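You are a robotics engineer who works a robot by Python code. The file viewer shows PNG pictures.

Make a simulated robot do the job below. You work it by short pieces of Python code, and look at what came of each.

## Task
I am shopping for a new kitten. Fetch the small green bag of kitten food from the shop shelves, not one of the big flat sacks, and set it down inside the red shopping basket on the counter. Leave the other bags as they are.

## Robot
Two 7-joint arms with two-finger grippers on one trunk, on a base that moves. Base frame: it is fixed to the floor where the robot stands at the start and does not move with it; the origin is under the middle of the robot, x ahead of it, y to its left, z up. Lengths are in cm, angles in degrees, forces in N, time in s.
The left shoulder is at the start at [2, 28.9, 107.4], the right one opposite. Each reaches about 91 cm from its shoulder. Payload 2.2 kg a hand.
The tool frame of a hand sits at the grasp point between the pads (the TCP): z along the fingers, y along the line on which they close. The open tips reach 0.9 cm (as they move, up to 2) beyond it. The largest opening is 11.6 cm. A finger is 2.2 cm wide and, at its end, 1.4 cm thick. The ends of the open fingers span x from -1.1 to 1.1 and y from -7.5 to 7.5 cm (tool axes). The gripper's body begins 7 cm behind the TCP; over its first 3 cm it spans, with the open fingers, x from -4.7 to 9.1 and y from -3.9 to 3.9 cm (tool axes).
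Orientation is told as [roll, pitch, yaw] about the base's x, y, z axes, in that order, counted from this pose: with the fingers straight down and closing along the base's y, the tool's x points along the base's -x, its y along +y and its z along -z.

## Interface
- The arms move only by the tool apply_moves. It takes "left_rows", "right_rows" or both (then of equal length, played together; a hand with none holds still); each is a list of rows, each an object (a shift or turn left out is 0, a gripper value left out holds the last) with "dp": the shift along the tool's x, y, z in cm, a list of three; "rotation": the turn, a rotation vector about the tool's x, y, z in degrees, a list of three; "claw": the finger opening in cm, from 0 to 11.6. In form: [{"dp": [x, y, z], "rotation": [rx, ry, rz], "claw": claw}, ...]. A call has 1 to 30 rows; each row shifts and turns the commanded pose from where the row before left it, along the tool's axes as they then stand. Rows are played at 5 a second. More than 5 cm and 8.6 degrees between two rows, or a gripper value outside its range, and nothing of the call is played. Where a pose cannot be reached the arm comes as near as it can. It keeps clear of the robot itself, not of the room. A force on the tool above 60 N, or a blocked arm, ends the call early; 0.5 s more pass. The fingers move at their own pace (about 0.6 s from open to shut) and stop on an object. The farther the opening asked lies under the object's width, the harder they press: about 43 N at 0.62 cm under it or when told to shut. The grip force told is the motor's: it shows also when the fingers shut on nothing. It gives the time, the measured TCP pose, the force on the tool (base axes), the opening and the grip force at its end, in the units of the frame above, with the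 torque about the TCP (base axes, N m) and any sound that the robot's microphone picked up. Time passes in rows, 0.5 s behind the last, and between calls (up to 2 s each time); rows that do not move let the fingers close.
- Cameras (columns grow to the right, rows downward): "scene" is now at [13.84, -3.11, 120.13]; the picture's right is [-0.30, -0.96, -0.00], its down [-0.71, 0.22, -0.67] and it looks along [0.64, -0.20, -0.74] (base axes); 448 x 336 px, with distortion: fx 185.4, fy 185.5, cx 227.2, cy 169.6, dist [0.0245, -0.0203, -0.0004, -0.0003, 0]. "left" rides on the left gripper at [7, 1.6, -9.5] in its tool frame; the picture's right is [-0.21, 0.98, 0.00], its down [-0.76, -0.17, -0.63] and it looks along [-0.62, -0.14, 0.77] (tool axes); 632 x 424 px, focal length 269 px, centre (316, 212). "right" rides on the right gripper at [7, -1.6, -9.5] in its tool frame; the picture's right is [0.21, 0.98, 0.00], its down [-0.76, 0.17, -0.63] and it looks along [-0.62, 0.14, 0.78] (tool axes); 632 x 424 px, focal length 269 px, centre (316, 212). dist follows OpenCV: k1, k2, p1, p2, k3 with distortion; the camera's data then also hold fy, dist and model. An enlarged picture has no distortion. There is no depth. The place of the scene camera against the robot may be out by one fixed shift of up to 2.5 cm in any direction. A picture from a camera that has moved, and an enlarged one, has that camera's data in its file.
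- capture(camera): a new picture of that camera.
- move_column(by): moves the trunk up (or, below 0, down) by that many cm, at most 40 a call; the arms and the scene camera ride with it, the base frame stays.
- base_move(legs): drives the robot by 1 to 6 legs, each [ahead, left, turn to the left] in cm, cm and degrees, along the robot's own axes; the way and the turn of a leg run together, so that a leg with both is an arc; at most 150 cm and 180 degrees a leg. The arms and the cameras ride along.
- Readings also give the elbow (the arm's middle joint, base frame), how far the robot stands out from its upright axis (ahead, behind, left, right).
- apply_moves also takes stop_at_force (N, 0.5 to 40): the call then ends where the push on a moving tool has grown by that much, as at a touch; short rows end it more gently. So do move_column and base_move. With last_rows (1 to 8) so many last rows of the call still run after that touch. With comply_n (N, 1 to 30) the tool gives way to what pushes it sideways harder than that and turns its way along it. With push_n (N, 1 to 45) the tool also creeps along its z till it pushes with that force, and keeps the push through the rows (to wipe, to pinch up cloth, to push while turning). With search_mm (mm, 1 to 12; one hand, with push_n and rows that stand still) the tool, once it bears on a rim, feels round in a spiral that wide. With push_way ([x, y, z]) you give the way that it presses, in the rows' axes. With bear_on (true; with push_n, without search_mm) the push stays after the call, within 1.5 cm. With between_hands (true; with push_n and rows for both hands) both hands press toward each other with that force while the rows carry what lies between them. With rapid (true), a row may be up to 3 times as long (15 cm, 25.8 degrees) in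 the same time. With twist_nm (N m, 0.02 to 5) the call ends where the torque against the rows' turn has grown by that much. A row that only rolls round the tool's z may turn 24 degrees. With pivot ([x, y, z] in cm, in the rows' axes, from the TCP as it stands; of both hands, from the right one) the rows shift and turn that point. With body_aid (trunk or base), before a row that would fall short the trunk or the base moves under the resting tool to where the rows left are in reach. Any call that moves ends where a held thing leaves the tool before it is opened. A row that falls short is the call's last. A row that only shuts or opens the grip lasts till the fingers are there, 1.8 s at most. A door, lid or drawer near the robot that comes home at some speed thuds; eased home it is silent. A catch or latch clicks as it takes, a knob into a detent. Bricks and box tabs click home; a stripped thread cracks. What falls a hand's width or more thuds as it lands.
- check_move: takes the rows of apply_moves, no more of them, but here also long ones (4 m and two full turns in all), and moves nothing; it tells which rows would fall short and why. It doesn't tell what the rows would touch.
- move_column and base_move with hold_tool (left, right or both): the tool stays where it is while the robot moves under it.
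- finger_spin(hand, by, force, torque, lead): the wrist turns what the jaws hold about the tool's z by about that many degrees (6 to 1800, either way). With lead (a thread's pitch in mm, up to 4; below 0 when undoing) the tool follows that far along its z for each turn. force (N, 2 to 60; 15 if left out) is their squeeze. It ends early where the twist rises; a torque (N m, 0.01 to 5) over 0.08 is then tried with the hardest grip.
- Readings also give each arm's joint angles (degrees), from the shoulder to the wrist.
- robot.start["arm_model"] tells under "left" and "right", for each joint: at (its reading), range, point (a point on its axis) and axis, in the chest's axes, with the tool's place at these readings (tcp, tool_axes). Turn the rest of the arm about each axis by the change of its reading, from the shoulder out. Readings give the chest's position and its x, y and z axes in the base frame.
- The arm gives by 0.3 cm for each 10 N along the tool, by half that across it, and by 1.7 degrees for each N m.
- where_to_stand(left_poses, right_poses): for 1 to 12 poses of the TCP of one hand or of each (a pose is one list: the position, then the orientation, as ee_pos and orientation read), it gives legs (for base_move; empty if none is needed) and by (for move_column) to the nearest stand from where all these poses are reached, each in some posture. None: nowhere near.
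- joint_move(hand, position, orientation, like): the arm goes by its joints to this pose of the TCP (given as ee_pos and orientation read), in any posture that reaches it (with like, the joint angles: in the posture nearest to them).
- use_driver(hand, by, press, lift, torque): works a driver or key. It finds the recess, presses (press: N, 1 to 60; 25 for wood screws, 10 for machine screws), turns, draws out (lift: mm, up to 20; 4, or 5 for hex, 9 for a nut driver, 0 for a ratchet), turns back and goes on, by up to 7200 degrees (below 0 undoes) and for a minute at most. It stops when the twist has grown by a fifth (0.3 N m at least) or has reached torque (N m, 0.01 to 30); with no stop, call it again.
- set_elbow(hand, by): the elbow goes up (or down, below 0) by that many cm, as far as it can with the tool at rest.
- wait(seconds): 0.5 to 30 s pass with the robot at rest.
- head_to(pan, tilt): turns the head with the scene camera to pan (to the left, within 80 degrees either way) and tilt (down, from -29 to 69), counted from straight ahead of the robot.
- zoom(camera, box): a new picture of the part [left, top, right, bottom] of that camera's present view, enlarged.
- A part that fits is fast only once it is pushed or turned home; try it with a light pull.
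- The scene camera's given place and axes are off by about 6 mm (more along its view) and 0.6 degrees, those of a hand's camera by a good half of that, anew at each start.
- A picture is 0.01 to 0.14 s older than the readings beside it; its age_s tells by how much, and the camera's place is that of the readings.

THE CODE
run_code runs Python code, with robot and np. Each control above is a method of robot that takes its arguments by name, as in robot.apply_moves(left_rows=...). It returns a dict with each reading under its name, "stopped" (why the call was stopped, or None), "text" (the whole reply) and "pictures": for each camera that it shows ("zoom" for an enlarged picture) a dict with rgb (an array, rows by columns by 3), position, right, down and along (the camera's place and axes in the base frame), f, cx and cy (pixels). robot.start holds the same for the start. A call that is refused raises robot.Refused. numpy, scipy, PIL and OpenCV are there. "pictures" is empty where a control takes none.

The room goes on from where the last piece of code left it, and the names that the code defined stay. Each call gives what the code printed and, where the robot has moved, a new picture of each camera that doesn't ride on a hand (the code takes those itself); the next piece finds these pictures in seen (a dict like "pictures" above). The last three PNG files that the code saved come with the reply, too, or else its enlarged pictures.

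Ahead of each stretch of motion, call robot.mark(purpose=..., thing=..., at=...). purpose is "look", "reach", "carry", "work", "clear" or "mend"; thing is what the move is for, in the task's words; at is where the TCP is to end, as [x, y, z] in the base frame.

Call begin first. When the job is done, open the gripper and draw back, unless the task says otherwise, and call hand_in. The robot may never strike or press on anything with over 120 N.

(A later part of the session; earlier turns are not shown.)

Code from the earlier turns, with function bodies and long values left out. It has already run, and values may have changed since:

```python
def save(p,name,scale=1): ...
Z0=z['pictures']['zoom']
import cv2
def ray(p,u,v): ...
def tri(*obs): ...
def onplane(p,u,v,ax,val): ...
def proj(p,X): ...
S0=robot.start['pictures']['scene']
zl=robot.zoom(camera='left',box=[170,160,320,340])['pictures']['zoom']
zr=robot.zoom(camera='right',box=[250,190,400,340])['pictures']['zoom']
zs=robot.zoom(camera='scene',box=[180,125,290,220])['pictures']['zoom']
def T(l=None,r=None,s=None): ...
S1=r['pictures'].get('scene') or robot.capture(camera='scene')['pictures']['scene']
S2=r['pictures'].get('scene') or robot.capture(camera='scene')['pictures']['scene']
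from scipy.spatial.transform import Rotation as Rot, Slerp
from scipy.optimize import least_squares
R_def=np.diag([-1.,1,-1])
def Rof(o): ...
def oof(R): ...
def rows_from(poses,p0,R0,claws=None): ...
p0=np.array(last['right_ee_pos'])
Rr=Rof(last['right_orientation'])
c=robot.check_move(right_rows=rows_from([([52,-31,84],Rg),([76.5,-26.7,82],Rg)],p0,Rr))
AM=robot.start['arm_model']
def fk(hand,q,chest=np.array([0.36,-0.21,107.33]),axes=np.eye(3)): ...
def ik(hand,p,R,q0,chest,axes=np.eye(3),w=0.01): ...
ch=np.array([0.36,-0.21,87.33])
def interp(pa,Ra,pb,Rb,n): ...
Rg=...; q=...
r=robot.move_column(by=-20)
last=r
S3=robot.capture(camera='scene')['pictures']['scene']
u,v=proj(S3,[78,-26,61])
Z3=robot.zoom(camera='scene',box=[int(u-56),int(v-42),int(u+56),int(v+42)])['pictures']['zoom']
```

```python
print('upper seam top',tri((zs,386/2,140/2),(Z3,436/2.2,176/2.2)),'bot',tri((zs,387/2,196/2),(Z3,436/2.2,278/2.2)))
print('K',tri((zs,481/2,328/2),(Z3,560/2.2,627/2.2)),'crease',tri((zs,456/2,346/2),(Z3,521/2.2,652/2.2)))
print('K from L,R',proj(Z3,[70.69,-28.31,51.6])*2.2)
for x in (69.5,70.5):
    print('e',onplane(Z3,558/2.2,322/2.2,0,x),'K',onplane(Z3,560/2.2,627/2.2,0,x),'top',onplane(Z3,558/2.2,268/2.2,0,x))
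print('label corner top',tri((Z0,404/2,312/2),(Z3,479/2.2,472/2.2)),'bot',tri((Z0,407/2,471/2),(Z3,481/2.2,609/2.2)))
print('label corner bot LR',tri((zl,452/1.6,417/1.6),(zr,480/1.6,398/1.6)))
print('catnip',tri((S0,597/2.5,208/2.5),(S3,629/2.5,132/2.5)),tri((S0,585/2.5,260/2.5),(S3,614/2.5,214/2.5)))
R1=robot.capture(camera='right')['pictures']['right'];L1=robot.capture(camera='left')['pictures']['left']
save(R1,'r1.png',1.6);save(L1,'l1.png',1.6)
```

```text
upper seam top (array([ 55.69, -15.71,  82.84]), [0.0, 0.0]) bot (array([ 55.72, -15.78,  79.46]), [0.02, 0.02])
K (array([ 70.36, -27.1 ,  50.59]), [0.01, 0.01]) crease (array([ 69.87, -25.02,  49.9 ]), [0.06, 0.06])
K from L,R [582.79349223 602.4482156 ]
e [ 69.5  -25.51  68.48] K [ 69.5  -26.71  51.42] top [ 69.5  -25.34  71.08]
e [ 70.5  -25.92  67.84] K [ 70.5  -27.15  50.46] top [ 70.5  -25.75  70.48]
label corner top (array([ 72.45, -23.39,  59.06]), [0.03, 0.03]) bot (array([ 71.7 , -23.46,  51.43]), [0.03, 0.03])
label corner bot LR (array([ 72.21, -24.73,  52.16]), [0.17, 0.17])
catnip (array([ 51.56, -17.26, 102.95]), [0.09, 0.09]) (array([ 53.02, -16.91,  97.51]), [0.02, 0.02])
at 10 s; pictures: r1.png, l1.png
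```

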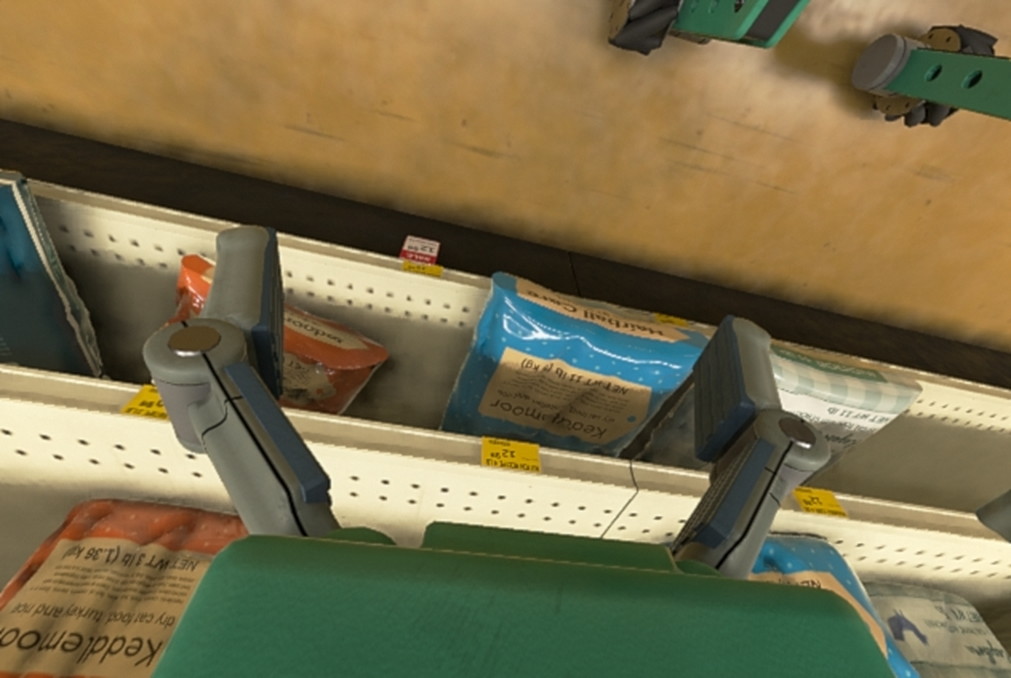

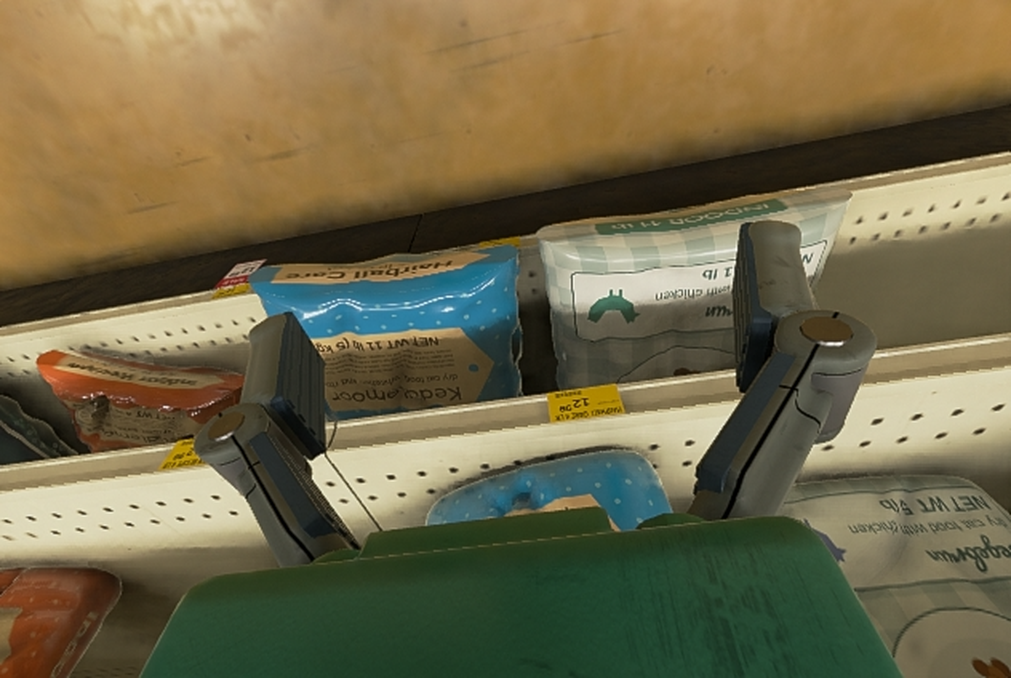

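```python
def ease(n,a=0.25):
    t=np.linspace(0,1,2001);v=np.clip(np.minimum(t,1-t)/a,0,1);s=np.cumsum(v);s=(s-s[0])/(s[-1]-s[0])
    return np.interp(np.linspace(0,1,n+1)[1:],t,s)
def line(pa,Ra,pb,Rb,vmax=3.5,wmax=7.5,a=0.25):
    pa=np.array(pa,float);pb=np.array(pb,float)
    ang=np.degrees(Rot.from_matrix(Ra.T@Rb).magnitude())
    n=int(np.ceil(max(np.linalg.norm(pb-pa)/vmax,ang/wmax,1)/(1-a)))
    s=Slerp([0,1],Rot.from_matrix([Ra,Rb]))
    return [(pa+(pb-pa)*t,s(min(t,1)).as_matrix()) for t in ease(n,a)]
def cur(r=None):
    r=r or last
    return np.array(r['right_ee_pos'],float),Rof(r['right_orientation'])
def brief(r):
    for k in ('stopped','time','right_ee_pos','right_orientation','right_force','right_torque','right_opening','right_grip_force','right_joint angles','right_elbow','chest position','robot x, y, heading','stands out'): print(k,r.get(k))
    for l in r['text'].split('\n'):
        if l.split(':')[0] not in robot.start: print('>>',l)
p,R=cur()
tgt=[56,-30.2,63]
path=line(p,R,tgt,Rof([0,-90,10]))
rows=rows_from(path,p,R,[11.6]*len(path))
print(len(rows),robot.check_move(right_rows=rows)['text'])
robot.mark(purpose='reach',thing='small green bag of kitten food',at=tgt)
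last=robot.apply_moves(right_rows=rows);brief(last)
R2=robot.capture(camera='right')['pictures']['right'];save(R2,'r2.png',1.6)
u,v=proj(R2,[74,-27,65]);print(u,v)
ZR2=robot.zoom(camera='right',box=[int(u-180),0,int(u+180),242])['pictures']['zoom'];save(ZR2,'zr2.png',1.6)
```

```text
17 every row is in reach
stopped None
time 13.9
right_ee_pos [55.91, -30.08, 63.25]
right_orientation [-73.7, -90.1, 83.6]
right_force [0.8, 0.4, -0.1]
right_torque [0.0, 0.02, -0.01]
right_opening 11.45
right_grip_force 0.0
right_joint angles [110.3, 20.8, 6.2, 118.7, -26.7, 92.6, -15.9]
right_elbow [35.33, -41.59, 96.53]
chest position [0.41, -0.18, 87.32]
robot x, y, heading [0.11, -0.08, -0.0]
stands out [58.0, 27.5, 36.1, 48.6]
>> right joints allow a turn about the tool's z of: [230.0, -140.0]
310.4889108408445 107.60897403339017
at 14 s; pictures: scene, r2.png, zr2.png
```

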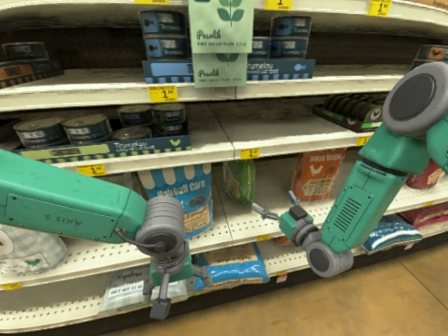

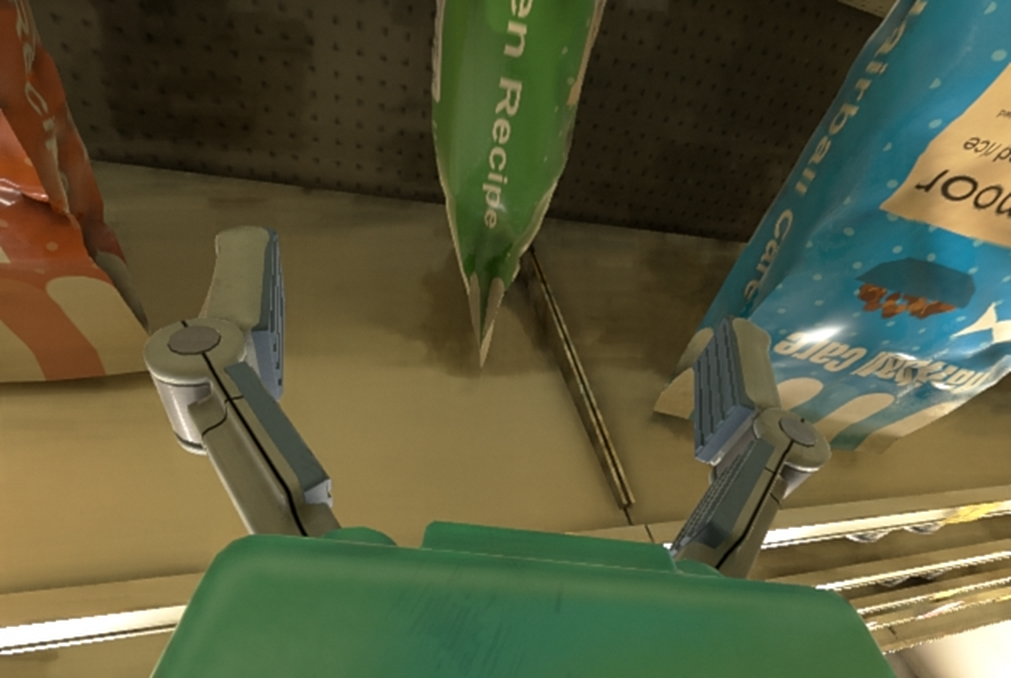

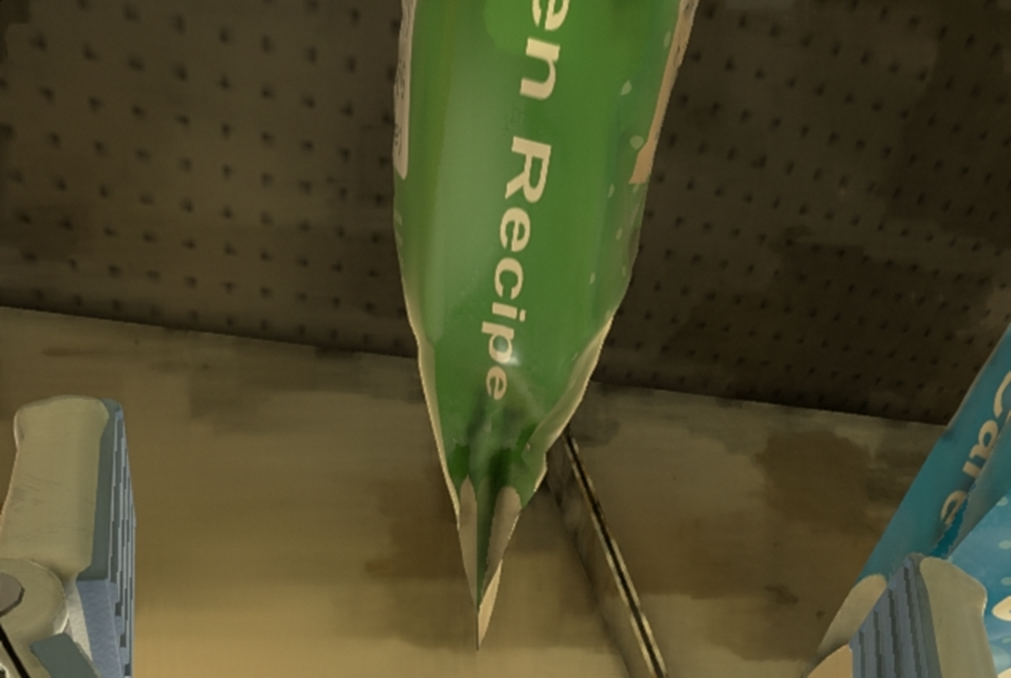

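```python
print(R2['position'])
def corr(p,d=(0.5,-1.3,0.7)):
    q=dict(p);q['position']=np.array(p['position'])+np.array(d);return q
Z3c=corr(Z3)
print('e end',tri((ZR2,496/1.6,401/1.6),(Z3c,558/2.2,322/2.2)))
print('R start',tri((ZR2,532/1.6,140/1.6),(Z3c,567/2.2,479/2.2),(zr,414/1.6,510/1.6)),tri((ZR2,532/1.6,140/1.6),(zr,414/1.6,510/1.6)))
print('label corner',tri((ZR2,631/1.6,184/1.6),(Z3c,479/2.2,472/2.2)))
ax=np.array([np.cos(np.radians(10)),np.sin(np.radians(10)),0]);ay=np.array([-ax[1],ax[0],0]);O=np.array([55.91,-30.08,0])
def onax(p,u,v,d):
    o,dd=ray(p,u,v);t=(d-(o-O)@ax)/(dd@ax);X=o+t*dd;return np.array([(X-O)@ax,(X-O)@ay,X[2]]).round(2)
Ls=[(402,0),(395,100),(393,200),(402,280),(418,350),(432,420),(455,505),(478,648)]
Rs=[(698,0),(672,100),(646,200),(630,285),(603,350),(572,420),(525,505),(501,565)]
for d in (15,20,24,33):
    print(d)
    for a,b in zip(Ls,Rs): print('  ',onax(ZR2,a[0]/1.6,a[1]/1.6,d),onax(ZR2,b[0]/1.6,b[1]/1.6,d))
print('underside back',onplane(R2,300/1.6,187/1.6,0,103),'lip',onplane(R2,600/1.6,527/1.6,0,57.5),onplane(R2,655/1.6,545/1.6,0,56.3))
print('bracket',onplane(R2,628/1.6,505/1.6,1,-17.2),onplane(R2,530/1.6,255/1.6,1,-17.2),onplane(R2,645/1.6,524/1.6,1,-17.2),onplane(R2,630/1.6,522/1.6,1,-17.2))
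S4=seen['scene']
z=robot.zoom(camera='scene',box=[210,130,390,290])['pictures']['zoom'];save(z,'z4.png',2.2)
z=robot.zoom(camera='right',box=[230,120,410,240])['pictures']['zoom'];save(z,'zr3.png',1.6);ZR3=z
```

```text
[ 46.87 -33.15  56.08]
e end (array([ 71.78, -27.35,  67.94]), [0.22, 0.22])
R start (array([ 71.13, -28.05,  59.63]), [0.23, 0.38, 0.17]) (array([ 71.09, -27.92,  59.47]), [0.04, 0.04])
label corner (array([ 72.24, -24.33,  60.26]), [0.09, 0.09])
15
   [15.   -4.41 57.13] [15.    2.95 55.51]
   [15.   -4.35 59.31] [15.    3.02 57.68]
   [15.   -4.13 61.79] [15.    3.11 60.19]
   [15.   -3.61 63.99] [15.    3.39 62.59]
   [15.   -2.83 66.1 ] [15.    3.15 64.77]
   [15.   -2.02 68.49] [15.    2.79 67.43]
   [15.   -0.66 71.8 ] [15.    1.94 71.22]
   [15.    1.53 78.96] [15.    1.62 74.22]
20
   [20.   -5.01 57.35] [20.    3.85 55.39]
   [20.   -4.94 59.97] [20.    3.94 58.01]
   [20.   -4.67 62.96] [20.    4.05 61.03]
   [20.   -4.05 65.61] [20.    4.38 63.93]
   [20.   -3.11 68.15] [20.    4.09 66.55]
   [20.   -2.13 71.03] [20.    3.66 69.75]
   [20.   -0.5  75.01] [20.    2.64 74.32]
   [20.    2.14 83.64] [20.    2.24 77.93]
24
   [24.   -5.5  57.52] [24.    4.57 55.3 ]
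   [24.   -5.41 60.5 ] [24.    4.67 58.27]
   [24.   -5.11 63.89] [24.   4.8 61.7]
   [24.  -4.4 66.9] [24.    5.17 64.99]
   [24.   -3.33 69.79] [24.    4.84 67.98]
   [24.   -2.23 73.07] [24.    4.35 71.61]
   [24.   -0.37 77.59] [24.    3.19 76.79]
   [24.    2.63 87.38] [24.    2.75 80.9 ]
33
   [33.   -6.59 57.91] [33.    6.19 55.09]
   [33.   -6.48 61.69] [33.    6.32 58.86]
   [33.  -6.1 66. ] [33.    6.48 63.21]
   [33.   -5.19 69.81] [33.    6.95 67.39]
   [33.   -3.84 73.48] [33.    6.54 71.18]
   [33.   -2.43 77.64] [33.    5.92 75.79]
   [ 3.300e+01 -8.000e-02  8.338e+01] [33.    4.44 82.37]
   [33.    3.73 95.81] [33.    3.88 87.58]
underside back [103.   -44.49  80.25] lip [ 57.5 -20.4  78.9] [ 56.3  -17.16  79.09]
bracket [ 59.39 -17.2   80.1 ] [ 90.9  -17.2   79.51] [ 57.61 -17.2   79.15] [ 58.5  -17.2   80.63]
at 14 s; pictures: z4.png, zr3.png
```

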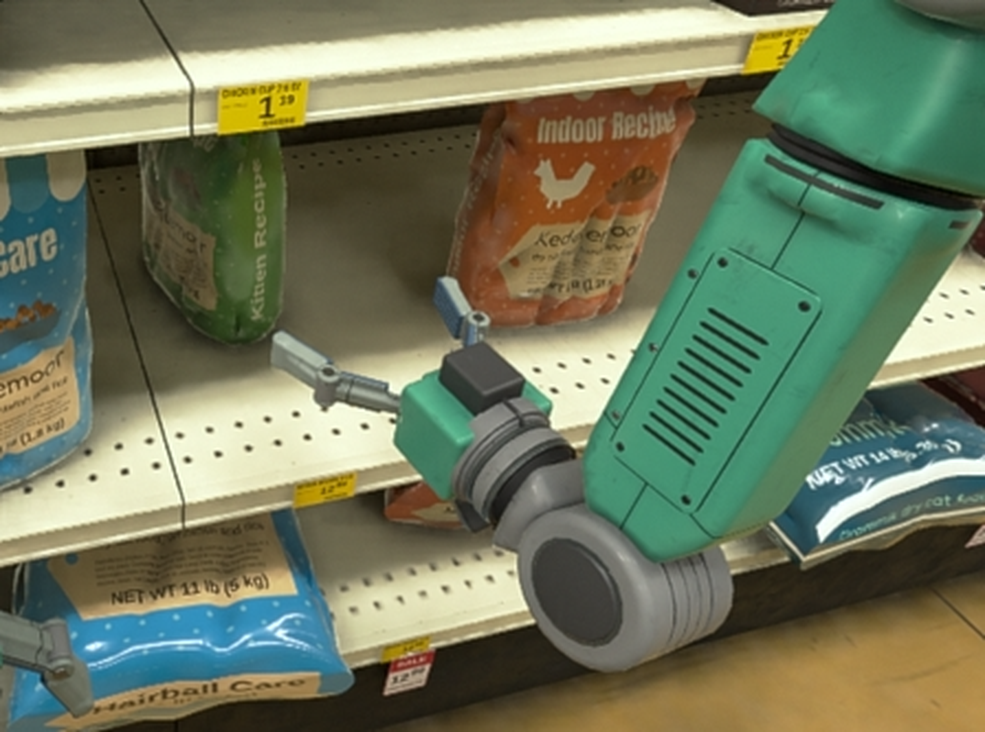

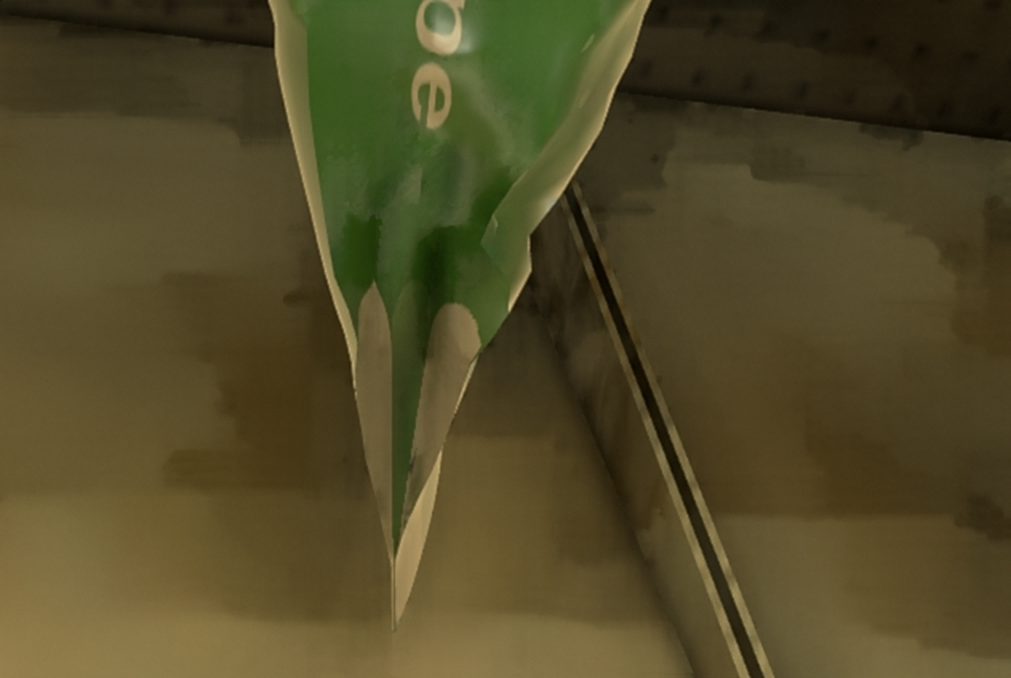

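```python
p,R=cur()
def intool(P,u,v,x,p=p,R=R):
    o,d=ray(P,u,v);o=R.T@(o-p);d=R.T@d;return (o+d*(x-o[0])/d[0]).round(2)
for n,uv,x in [('pad tip R',(274,232),1.1),('pad rear R',(266,332),1.1),('link pad front R',(245,365),0.8),('link pad rear R',(328,478),0.8),('pad tip L',(727,320),1.1),('pad rear L',(728,410),1.1),('link front L',(757,437),0.8),('link rear L',(693,525),0.8)]:
    print(n,intool(R2,uv[0]/1.6,uv[1]/1.6,x))
def forearm_clear(q,ch):
    t,Q,pts=fk('right',q,ch);a,b=pts[4],pts[5]
    P=np.array([a+(b-a)*s for s in np.linspace(-0.3,1,60)])
    return np.min(np.hypot(P[:,0]-56.2,P[:,2]-79.2)).round(1),pts[3].round(0),pts[5].round(0)
q=np.array(last['right_joint angles']);ch=np.array(last['chest position'])
print(fk('right',q,ch,last['chest axes'])[0])
for zz in (61,62.5,64):
    q=np.array(last['right_joint angles'])
    g=O+20.3*ax-0.3*ay+[0,0,zz]
    for pp,RR in interp(p,R,g,Rof([0,-90,12]),8):
        q,e=ik('right',pp,RR,q,ch)
    print(g,q.round(0),forearm_clear(q,ch))
```

```text
pad tip R [ 1.1  -6.27  0.94]
pad rear R [ 1.1  -4.91 -2.86]
link pad front R [ 0.8  -5.04 -3.52]
link pad rear R [ 0.8  -2.9  -5.61]
pad tip L [1.1  6.66 0.91]
pad rear L [ 1.1   4.97 -2.96]
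link front L [ 0.8   5.69 -3.36]
link rear L [ 0.8   3.28 -5.67]
[ 55.60011566 -30.06706214  63.60837673]
[ 75.95369184 -26.85038432  61.        ] [ 98.  12.  13.  73. -24.  62.  -4.] (np.float64(8.7), array([ 38., -36.,  89.]), array([ 56., -31.,  61.]))
[ 75.95369184 -26.85038432  62.5       ] [100.  12.  13.  75. -24.  62.  -4.] (np.float64(8.1), array([ 38., -36.,  91.]), array([ 56., -31.,  62.]))
[ 75.95369184 -26.85038432  64.        ] [102.  12.  13.  77. -24.  61.  -4.] (np.float64(7.6), array([ 38., -36.,  92.]), array([ 56., -31.,  64.]))
at 14 s; pictures: none, as the robot has not moved
```

```python
Rg=Rof([0,-90,12]);zg=Rg[:,2]
G=O+21.0*ax-0.35*ay+[0,0,62]
pre=G-8.5*zg
p,R=cur()
path=line(p,R,pre,Rg,vmax=2.8)
robot.mark(purpose='reach',thing='small green bag of kitten food',at=[float(a) for a in G])
last=robot.apply_moves(right_rows=rows_from(path,p,R));brief(last)
print(pre,G,forearm_clear(last['right_joint angles'],np.array(last['chest position'])))
R3=robot.capture(camera='right')['pictures']['right'];save(R3,'r3.png',1.6)
```

```text
stopped None
time 15.5
right_ee_pos [68.4, -28.57, 62.01]
right_orientation [-142.1, -89.7, 154.2]
right_force [0.7, 0.3, 0.0]
right_torque [-0.05, -0.03, 0.04]
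right_opening 11.45
right_grip_force 0.1
right_joint angles [105.2, 16.0, 10.2, 94.0, -25.3, 74.4, -8.2]
right_elbow [37.01, -37.98, 93.61]
chest position [0.54, -0.08, 87.35]
robot x, y, heading [0.11, -0.08, -0.0]
stands out [70.7, 27.5, 36.1, 45.2]
>> right joints allow a turn about the tool's z of: [280.0, -200.0]
[ 68.33748507 -28.54532035  62.        ] [ 76.65173968 -26.77807098  62.        ] (np.float64(12.1), array([ 37., -38.,  94.]), array([ 48., -33.,  63.]))
at 16 s; pictures: scene, r3.png
```

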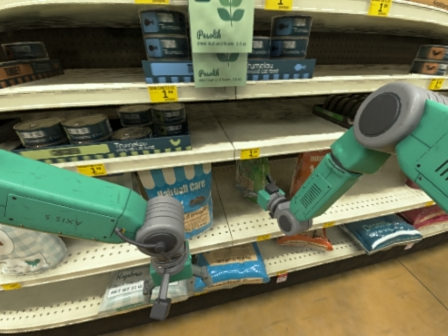

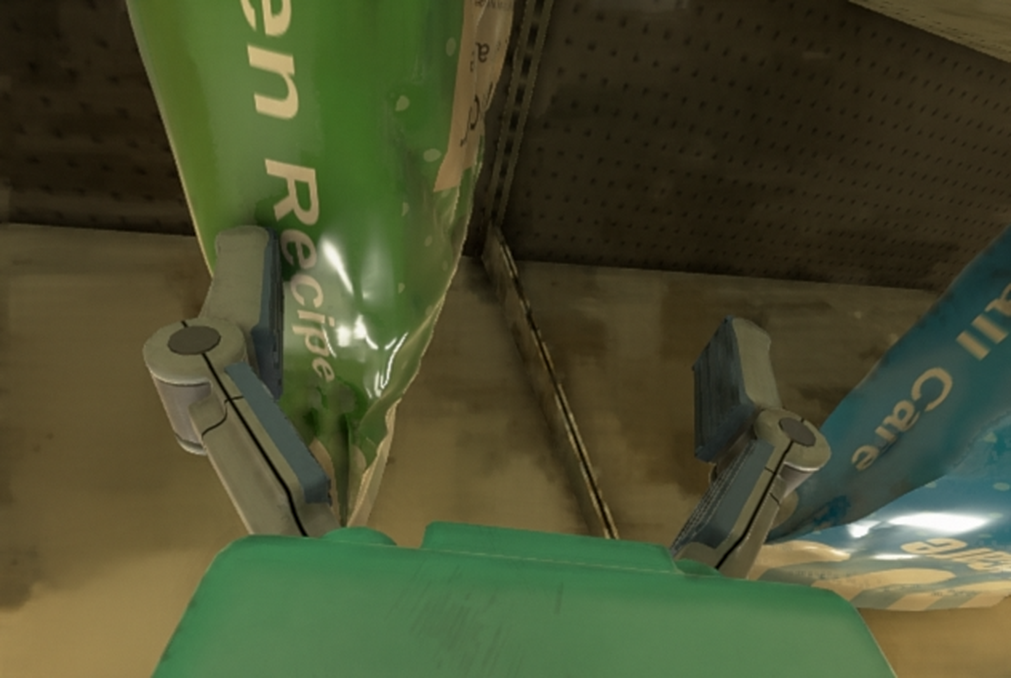

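```python
print(R3['position'])
for n,X in [('R start',[71.09,-27.92,59.47]),('label',[72.24,-24.33,60.26]),('e',[71.78,-27.35,67.94]),('bracket',[90.9,-17.2,79.5])]:
    print(n,proj(R3,X)*1.6)
Z5=robot.zoom(camera='scene',box=[185,128,297,212])['pictures']['zoom'];save(Z5,'z5.png',2.2)
R3b=robot.capture(camera='right')['pictures']['right'];save(R3b,'r3b.png',1.6)
```

```text
[ 59.31 -31.97  54.74]
R start [520.37144522 203.55673471]
label [604.18469081 223.78433504]
e [482.66372131 384.60150533]
bracket [528.69188543 324.17982279]
at 18 s; pictures: z5.png, r3b.png
```

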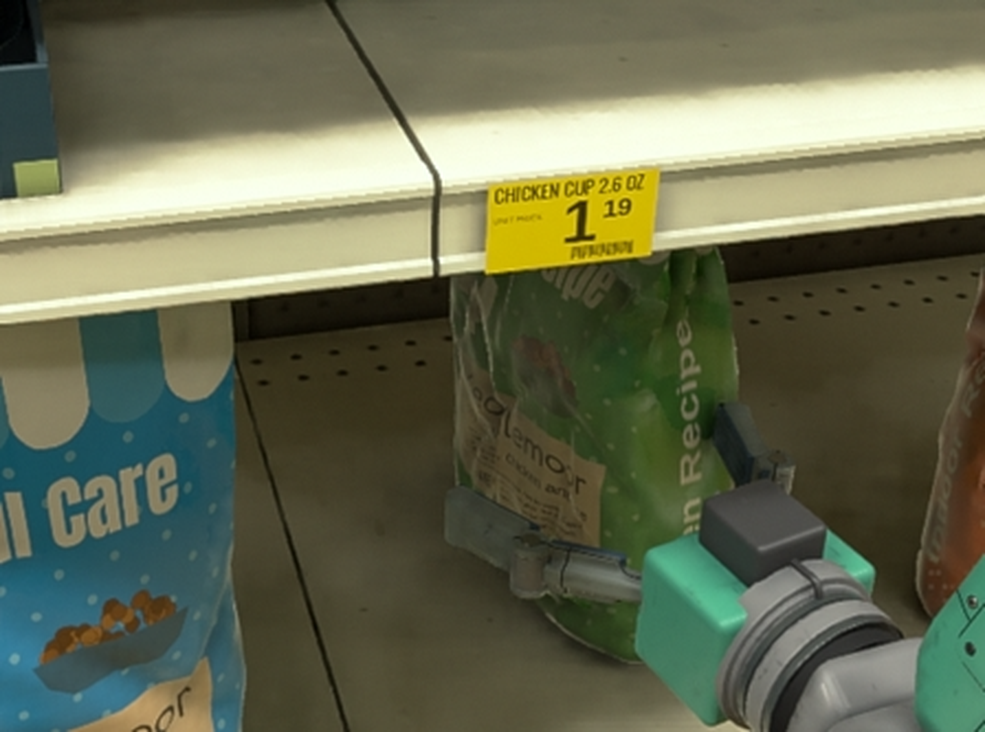

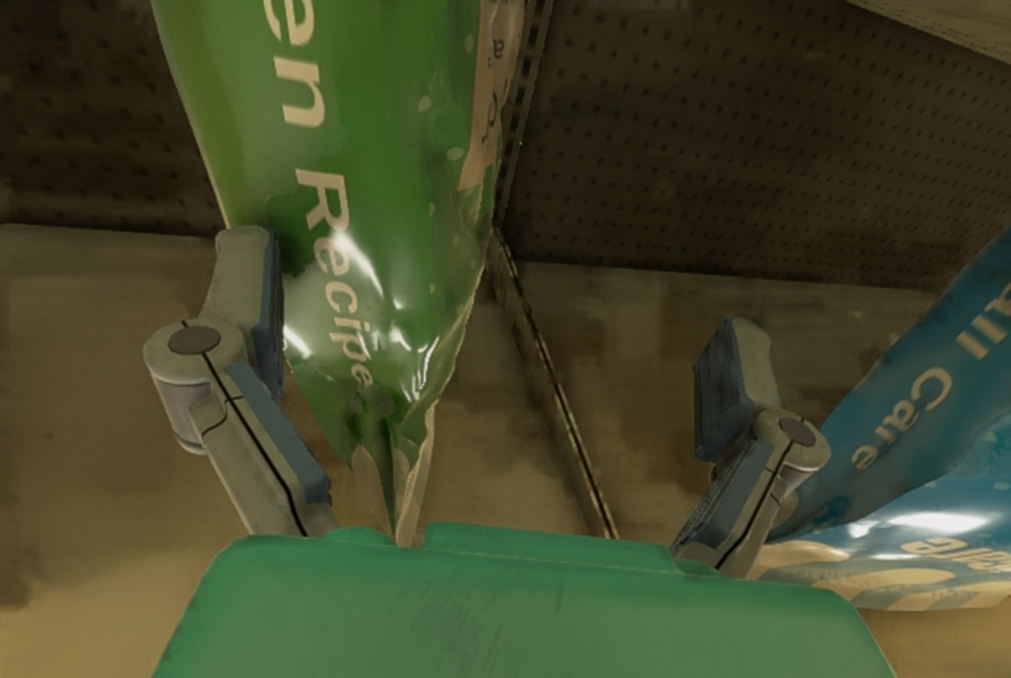

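```python
c=robot.capture(camera='right');print(c['text'])
R3c=c['pictures']['right']
print(np.abs(cv2.GaussianBlur(R3c['rgb'].astype(float),(5,5),0)-cv2.GaussianBlur(R3b['rgb'].astype(float),(5,5),0)).mean(), np.abs(cv2.GaussianBlur(R3['rgb'].astype(float),(5,5),0)-cv2.GaussianBlur(R3b['rgb'].astype(float),(5,5),0)).mean())
save(R3c,'r3c.png',1.6)
Z5c=corr(Z5)
print('e end',tri((R3b,362/1.6,388/1.6),(Z5c,684/2.2,319/2.2)))
print('R start',tri((R3b,320/1.6,172/1.6),(Z5c,690/2.2,477/2.2)),onplane(R3b,320/1.6,172/1.6,2,59.5))
print('label',tri((R3b,458/1.6,190/1.6),(Z5c,606/2.2,465/2.2)),onplane(R3b,458/1.6,190/1.6,2,60.2))
print(R3b['position'])
def ang(P,u,v):
    o,d=ray(P,u,v);return round(np.degrees(np.arctan2(d[1],d[0])),1),round(np.degrees(np.arcsin(d[2])),1)
for uv in [(152,0),(180,100),(215,200),(228,226),(286,360),(320,425),(350,465),(526,0),(508,100),(494,200),(480,280),(462,340),(436,402),(432,450),(412,545),(397,545)]:
    print(uv,ang(R3b,uv[0]/1.6,uv[1]/1.6),onplane(R3b,uv[0]/1.6,uv[1]/1.6,0,73),onplane(R3b,uv[0]/1.6,uv[1]/1.6,0,80))
Z6=robot.zoom(camera='scene',box=[185,128,297,212])['pictures']['zoom'];save(Z6,'z6.png',2.2)
ZR4=robot.zoom(camera='right',box=[180,220,360,350])['pictures']['zoom'];save(ZR4,'zr4.png',1.4)
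```

```text
taken
3.702430036927606 7.89271452479867
e end (array([ 71.07, -32.68,  67.64]), [0.41, 0.41])
R start (array([ 70.53, -33.7 ,  59.29]), [0.38, 0.38]) [ 71.49 -33.46  59.5 ]
label (array([ 71.68, -30.04,  59.74]), [0.37, 0.37]) [ 73.35 -29.41  60.2 ]
[ 59.27 -31.99  54.75]
(152, 0) (np.float64(-20.0), np.float64(7.5)) [ 73.   -36.99  56.68] [ 80.   -39.54  57.66]
(180, 100) (np.float64(-19.6), np.float64(15.2)) [ 73.   -36.89  58.72] [ 80.   -39.38  60.74]
(215, 200) (np.float64(-18.4), np.float64(24.5)) [ 73.   -36.57  61.35] [ 80.   -38.9   64.72]
(228, 226) (np.float64(-17.7), np.float64(27.2)) [ 73.   -36.36  62.16] [ 80.   -38.59  65.94]
(286, 360) (np.float64(-13.3), np.float64(42.8)) [ 73.   -35.25  67.83] [ 80.  -36.9  74.5]
(320, 425) (np.float64(-9.1), np.float64(51.1)) [ 73.   -34.18  71.96] [ 80.   -35.3   80.74]
(350, 465) (np.float64(-3.8), np.float64(56.2)) [ 73.   -32.89  75.31] [ 80.   -33.35  85.79]
(526, 0) (np.float64(14.3), np.float64(0.5)) [ 73.   -28.48  54.86] [ 80.   -26.69  54.92]
(508, 100) (np.float64(14.6), np.float64(9.8)) [ 73.   -28.43  57.21] [ 80.   -26.61  58.46]
(494, 200) (np.float64(15.3), np.float64(21.1)) [ 73.   -28.22  60.24] [ 80.   -26.3   63.04]
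(480, 280) (np.float64(15.8), np.float64(31.3)) [ 73.   -28.12  63.44] [ 80.   -26.14  67.86]
(462, 340) (np.float64(14.9), np.float64(39.6)) [ 73.   -28.34  66.49] [ 80.   -26.48  72.48]
(436, 402) (np.float64(12.3), np.float64(48.2)) [ 73.   -28.99  70.45] [ 80.   -27.46  78.45]
(432, 450) (np.float64(13.3), np.float64(54.2)) [ 73.   -28.75  74.31] [ 80.   -27.1   84.28]
(412, 545) (np.float64(12.6), np.float64(65.3)) [ 73.   -28.92  85.29] [ 80.   -27.35 100.86]
(397, 545) (np.float64(8.5), np.float64(65.4)) [ 73.   -29.94  85.05] [ 80.   -28.89 100.5 ]
at 18 s; pictures: r3c.png, z6.png, zr4.png
```

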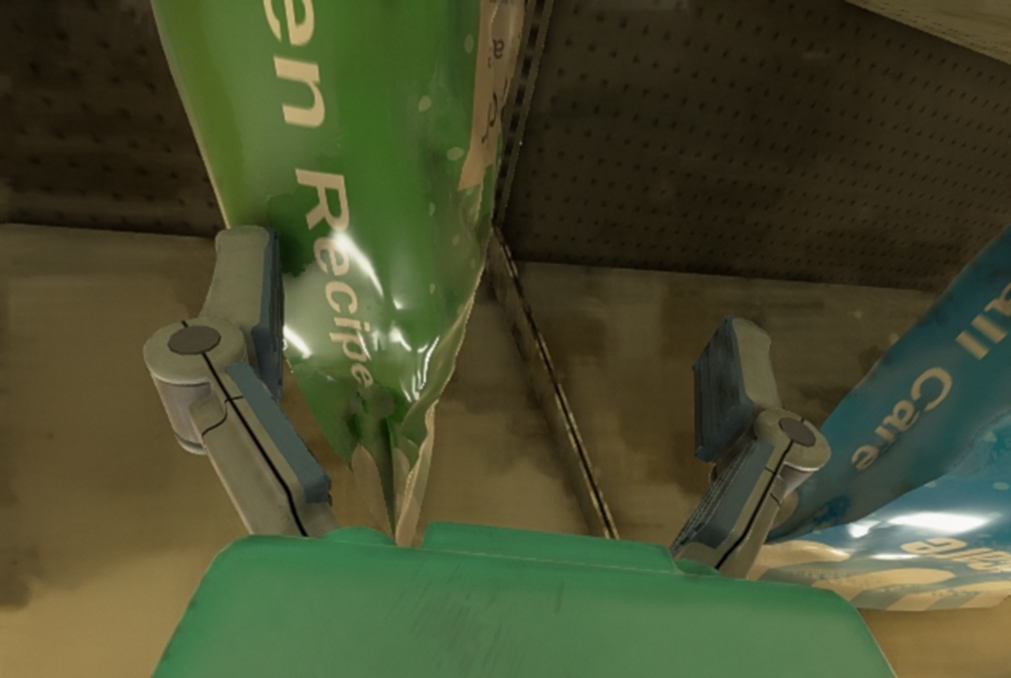

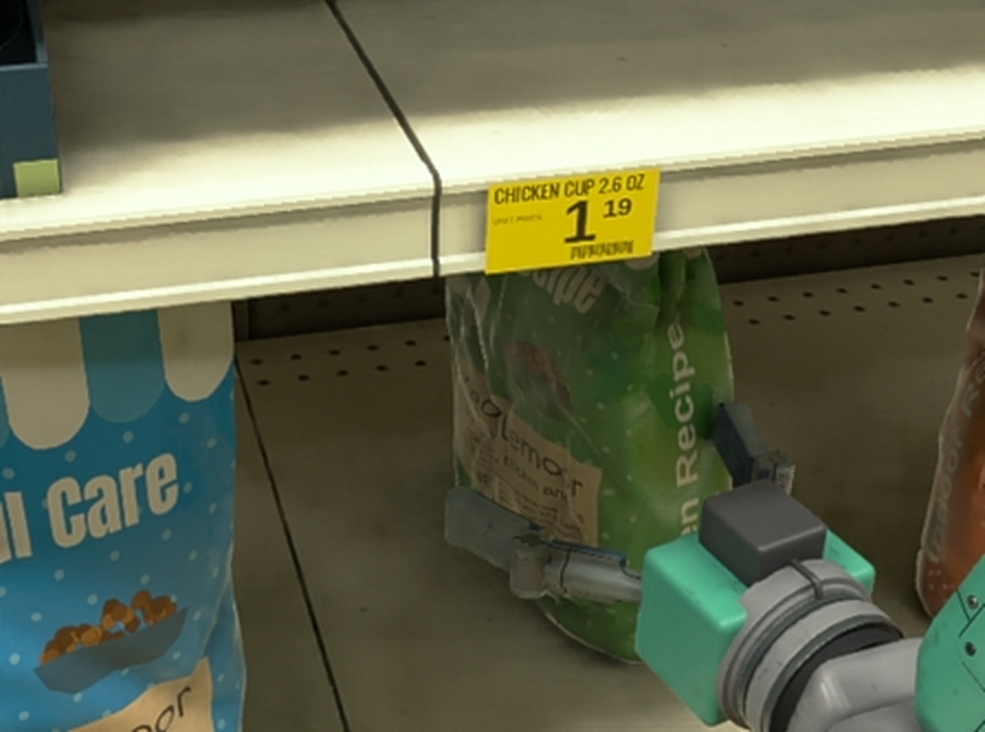

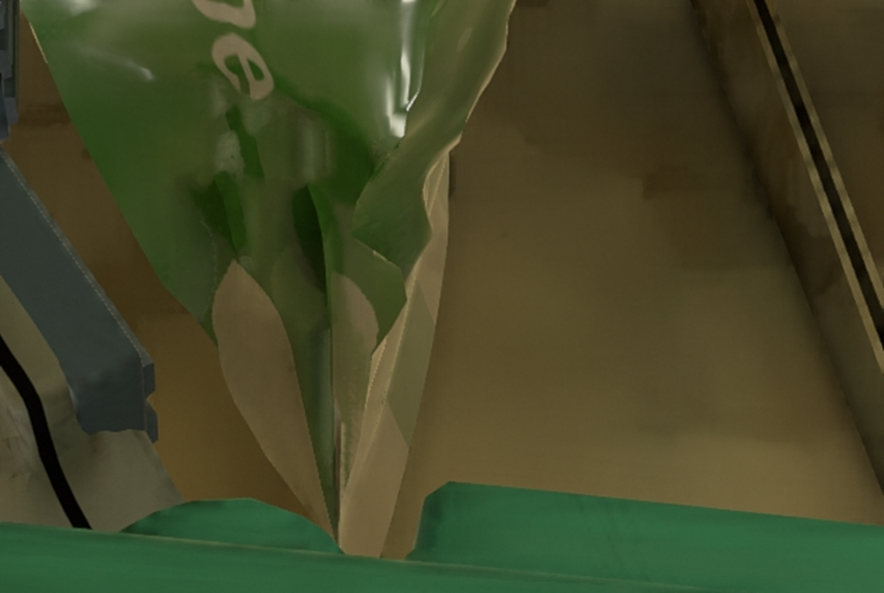

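```python
Z6c=corr(Z6)
a=tri((R3b,362/1.6,388/1.6),(Z6c,675/2.2,323/2.2));b=tri((R3b,320/1.6,172/1.6),(Z6c,686/2.2,479/2.2));c=tri((R3b,458/1.6,190/1.6),(Z6c,602/2.2,470/2.2))
print(a,b,c)
print(a[0]-[71.78,-27.35,67.94],b[0]-[71.13,-28.05,59.63],c[0]-[72.24,-24.33,60.26])
G=O+21.0*ax-0.35*ay+[0,0,62]+np.array([-0.2,-5.35,0])
pre=G-8.2*zg
p,R=cur();print(R.T@(pre-p))
robot.mark(purpose='reach',thing='small green bag of kitten food',at=[float(a) for a in G])
last=robot.apply_moves(right_rows=rows_from(line(p,R,pre,Rg,vmax=2.0),p,R));brief(last)
R4=robot.capture(camera='right')['pictures']['right'];save(R4,'r4.png',1.6)
```

```text
(array([ 71.07, -32.49,  67.51]), [0.2, 0.2]) (array([ 70.51, -33.61,  59.24]), [0.28, 0.28]) (array([ 71.58, -29.94,  59.63]), [0.23, 0.23])
[-0.71 -5.14 -0.43] [-0.62 -5.56 -0.39] [-0.66 -5.61 -0.63]
[ 0.02213915 -5.15245288 -1.07303555]
stopped None
time 19.1
right_ee_pos [68.4, -33.84, 61.94]
right_orientation [28.9, -89.5, -16.7]
right_force [-0.2, -0.7, -0.2]
right_torque [-0.01, 0.0, 0.01]
right_opening 11.45
right_grip_force 0.1
right_joint angles [106.1, 20.2, 6.4, 92.5, -30.7, 72.9, -3.5]
right_elbow [35.52, -41.54, 93.91]
chest position [0.53, -0.11, 87.35]
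robot x, y, heading [0.11, -0.08, -0.0]
stands out [70.8, 27.5, 36.1, 47.9]
>> right joints allow a turn about the tool's z of: [280.0, -210.0]
at 19 s; pictures: scene, r4.png
```

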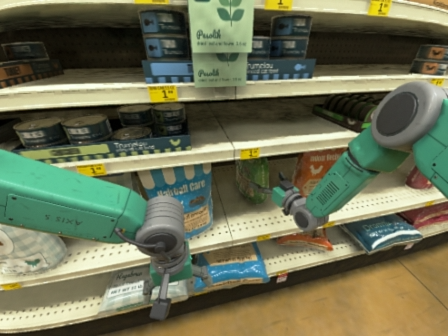

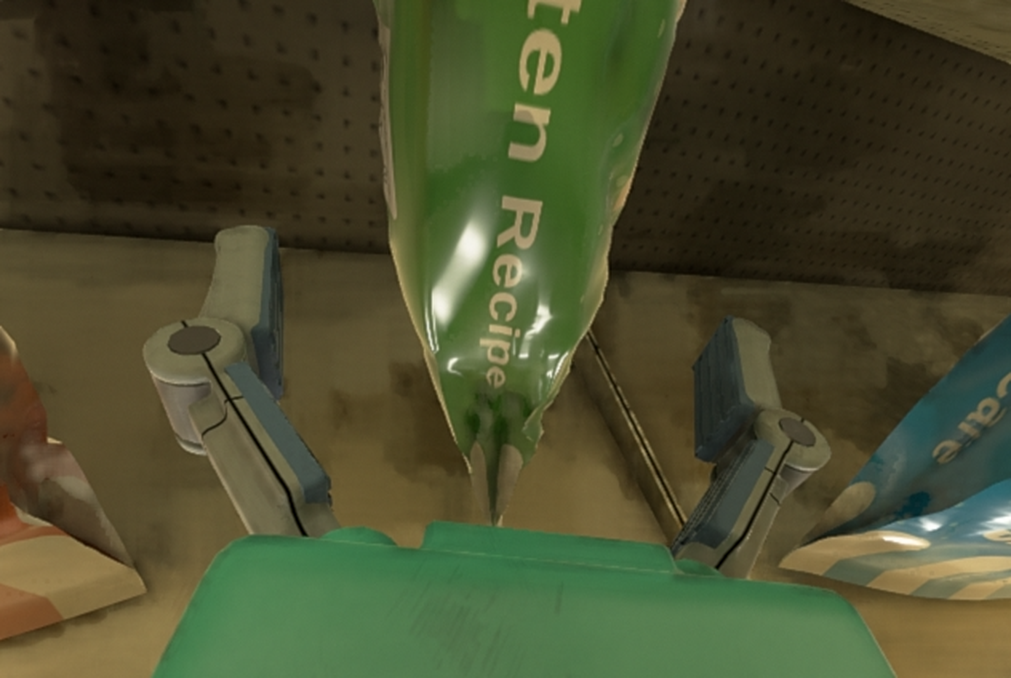

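```python
R4b=robot.capture(camera='right')['pictures']['right'];save(R4b,'r4b.png',1.6)
p,R=cur()
for n,a,b in [('R',(320,172),(521,199)),('e',(362,388),(492,390)),('n',(303,126),(524,160))]:
    X,e=tri((R3b,a[0]/1.6,a[1]/1.6),(R4,b[0]/1.6,b[1]/1.6));print(n,X,e,(R.T@(X-p)).round(2))
def intoolz(P,u,v,z):
    o,d=ray(P,u,v);o=R.T@(o-p);d=R.T@d;return (o+d*(z-o[2])/d[2]).round(2)
for a,b in [((375,0),(686,0)),((380,120),(648,120)),((387,220),(613,230)),((398,280),(606,290)),((424,350),(575,355))]:
    print([ (intoolz(R4,a[0]/1.6,a[1]/1.6,z),intoolz(R4,b[0]/1.6,b[1]/1.6,z)) for z in (6,9)])
print('blue top corner',tri((R2,654/1.6,410/1.6),(R4,780/1.6,565/1.6)),'orange top corner',tri((R2,160/1.6,366/1.6),(R4,144/1.6,591/1.6)))
```

```text
R [ 70.86 -33.38  59.24] [0.01, 0.01] [ 2.68 -0.08  2.52]
e [ 71.75 -32.32  68.1 ] [0.01, 0.01] [-6.18  0.8   3.55]
n [ 70.56 -33.66  58.1 ] [0.03, 0.03] [ 3.82 -0.3   2.18]
[(array([ 6.09, -5.05,  6.  ]), array([7.96, 3.53, 6.  ])), (array([ 5.88, -5.74,  9.  ]), array([8.12, 4.5 , 9.  ]))]
[(array([ 2.98, -4.82,  6.  ]), array([4.85, 3.77, 6.  ])), (array([ 2.16, -5.46,  9.  ]), array([4.4, 4.8, 9. ]))]
[(array([-0.48, -4.44,  6.  ]), array([0.96, 4.07, 6.  ])), (array([-1.96, -5.01,  9.  ]), array([-0.24,  5.16,  9.  ]))]
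[(array([-3.06, -3.88,  6.  ]), array([-1.67,  4.79,  6.  ])), (array([-5.05, -4.34,  9.  ]), array([-3.39,  6.01,  9.  ]))]
[(array([-6.71, -2.45,  6.  ]), array([-5.48,  4.66,  6.  ])), (array([-9.39, -2.63,  9.  ]), array([-7.93,  5.85,  9.  ]))]
blue top corner (array([ 66.44, -12.44,  78.74]), [0.03, 0.03]) orange top corner (array([ 69.75, -46.95,  79.04]), [0.03, 0.03])
at 19 s; pictures: r4b.png
```

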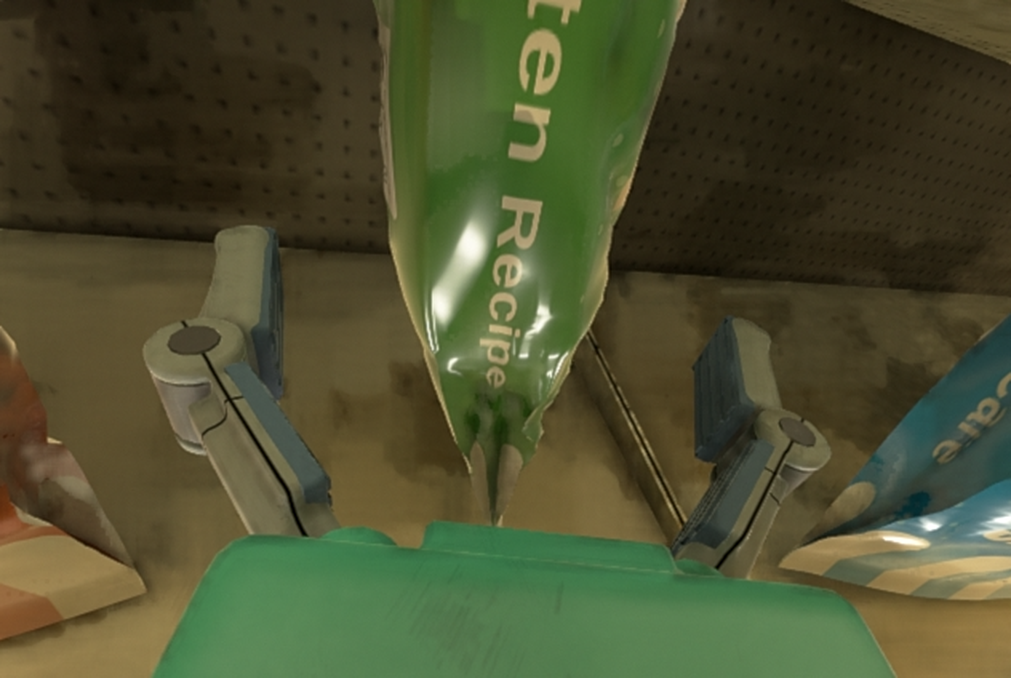

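```python
p,R=cur();G=p+R@np.array([0,0,8.4])
robot.mark(purpose='reach',thing='small green bag of kitten food',at=[float(a) for a in G])
last=robot.apply_moves(right_rows=[{'dp':[0,0,2.1]}]*4,stop_at_force=4);brief(last)
print(G,forearm_clear(last['right_joint angles'],np.array(last['chest position'])))
R5=robot.capture(camera='right')['pictures']['right'];save(R5,'r5.png',1.6)
if np.linalg.norm(np.array(last['right_ee_pos'])-G)<1.0:
    last=robot.apply_moves(right_rows=[{'claw':0}]);brief(last)
    R6=robot.capture(camera='right')['pictures']['right'];save(R6,'r6.png',1.6)
Z7=robot.zoom(camera='scene',box=[200,120,360,240])['pictures']['zoom'];save(Z7,'z7.png',2.2)
```

```text
stopped None
time 22.8
right_ee_pos [76.62, -32.08, 61.93]
right_orientation [25.0, -89.4, -12.8]
right_force [0.3, 0.3, 0.0]
right_torque [-0.01, -0.01, -0.01]
right_opening 11.45
right_grip_force 0.0
right_joint angles [100.2, 15.3, 9.4, 73.4, -28.9, 60.9, 1.9]
right_elbow [37.24, -38.26, 90.77]
chest position [0.57, -0.09, 87.35]
robot x, y, heading [0.11, -0.08, -0.0]
stands out [78.9, 27.5, 36.1, 44.6]
>> right joints allow a turn about the tool's z of: [290.0, -220.0]
[ 76.61002531 -32.06479124  61.87582591] (np.float64(7.9), array([ 37., -38.,  91.]), array([ 56., -36.,  63.]))
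stopped None
time 26.0
right_ee_pos [76.5, -32.27, 61.83]
right_orientation [25.2, -89.7, -13.3]
right_force [-3.6, -2.0, 1.6]
right_torque [-0.08, 0.19, -0.02]
right_opening 5.74
right_grip_force 33.5
right_joint angles [100.2, 15.3, 9.4, 73.6, -28.4, 61.0, 1.5]
right_elbow [37.24, -38.26, 90.77]
chest position [0.54, -0.11, 87.35]
robot x, y, heading [0.11, -0.08, -0.0]
stands out [79.4, 27.5, 36.1, 44.6]
>> left_mean force: [0.12, -0.01, 0.05]
>> right_mean force: [-1.35, -0.86, 0.62]
>> right joints allow a turn about the tool's z of: [290.0, -220.0]
at 27 s; pictures: scene, r5.png, r6.png, z7.png
```

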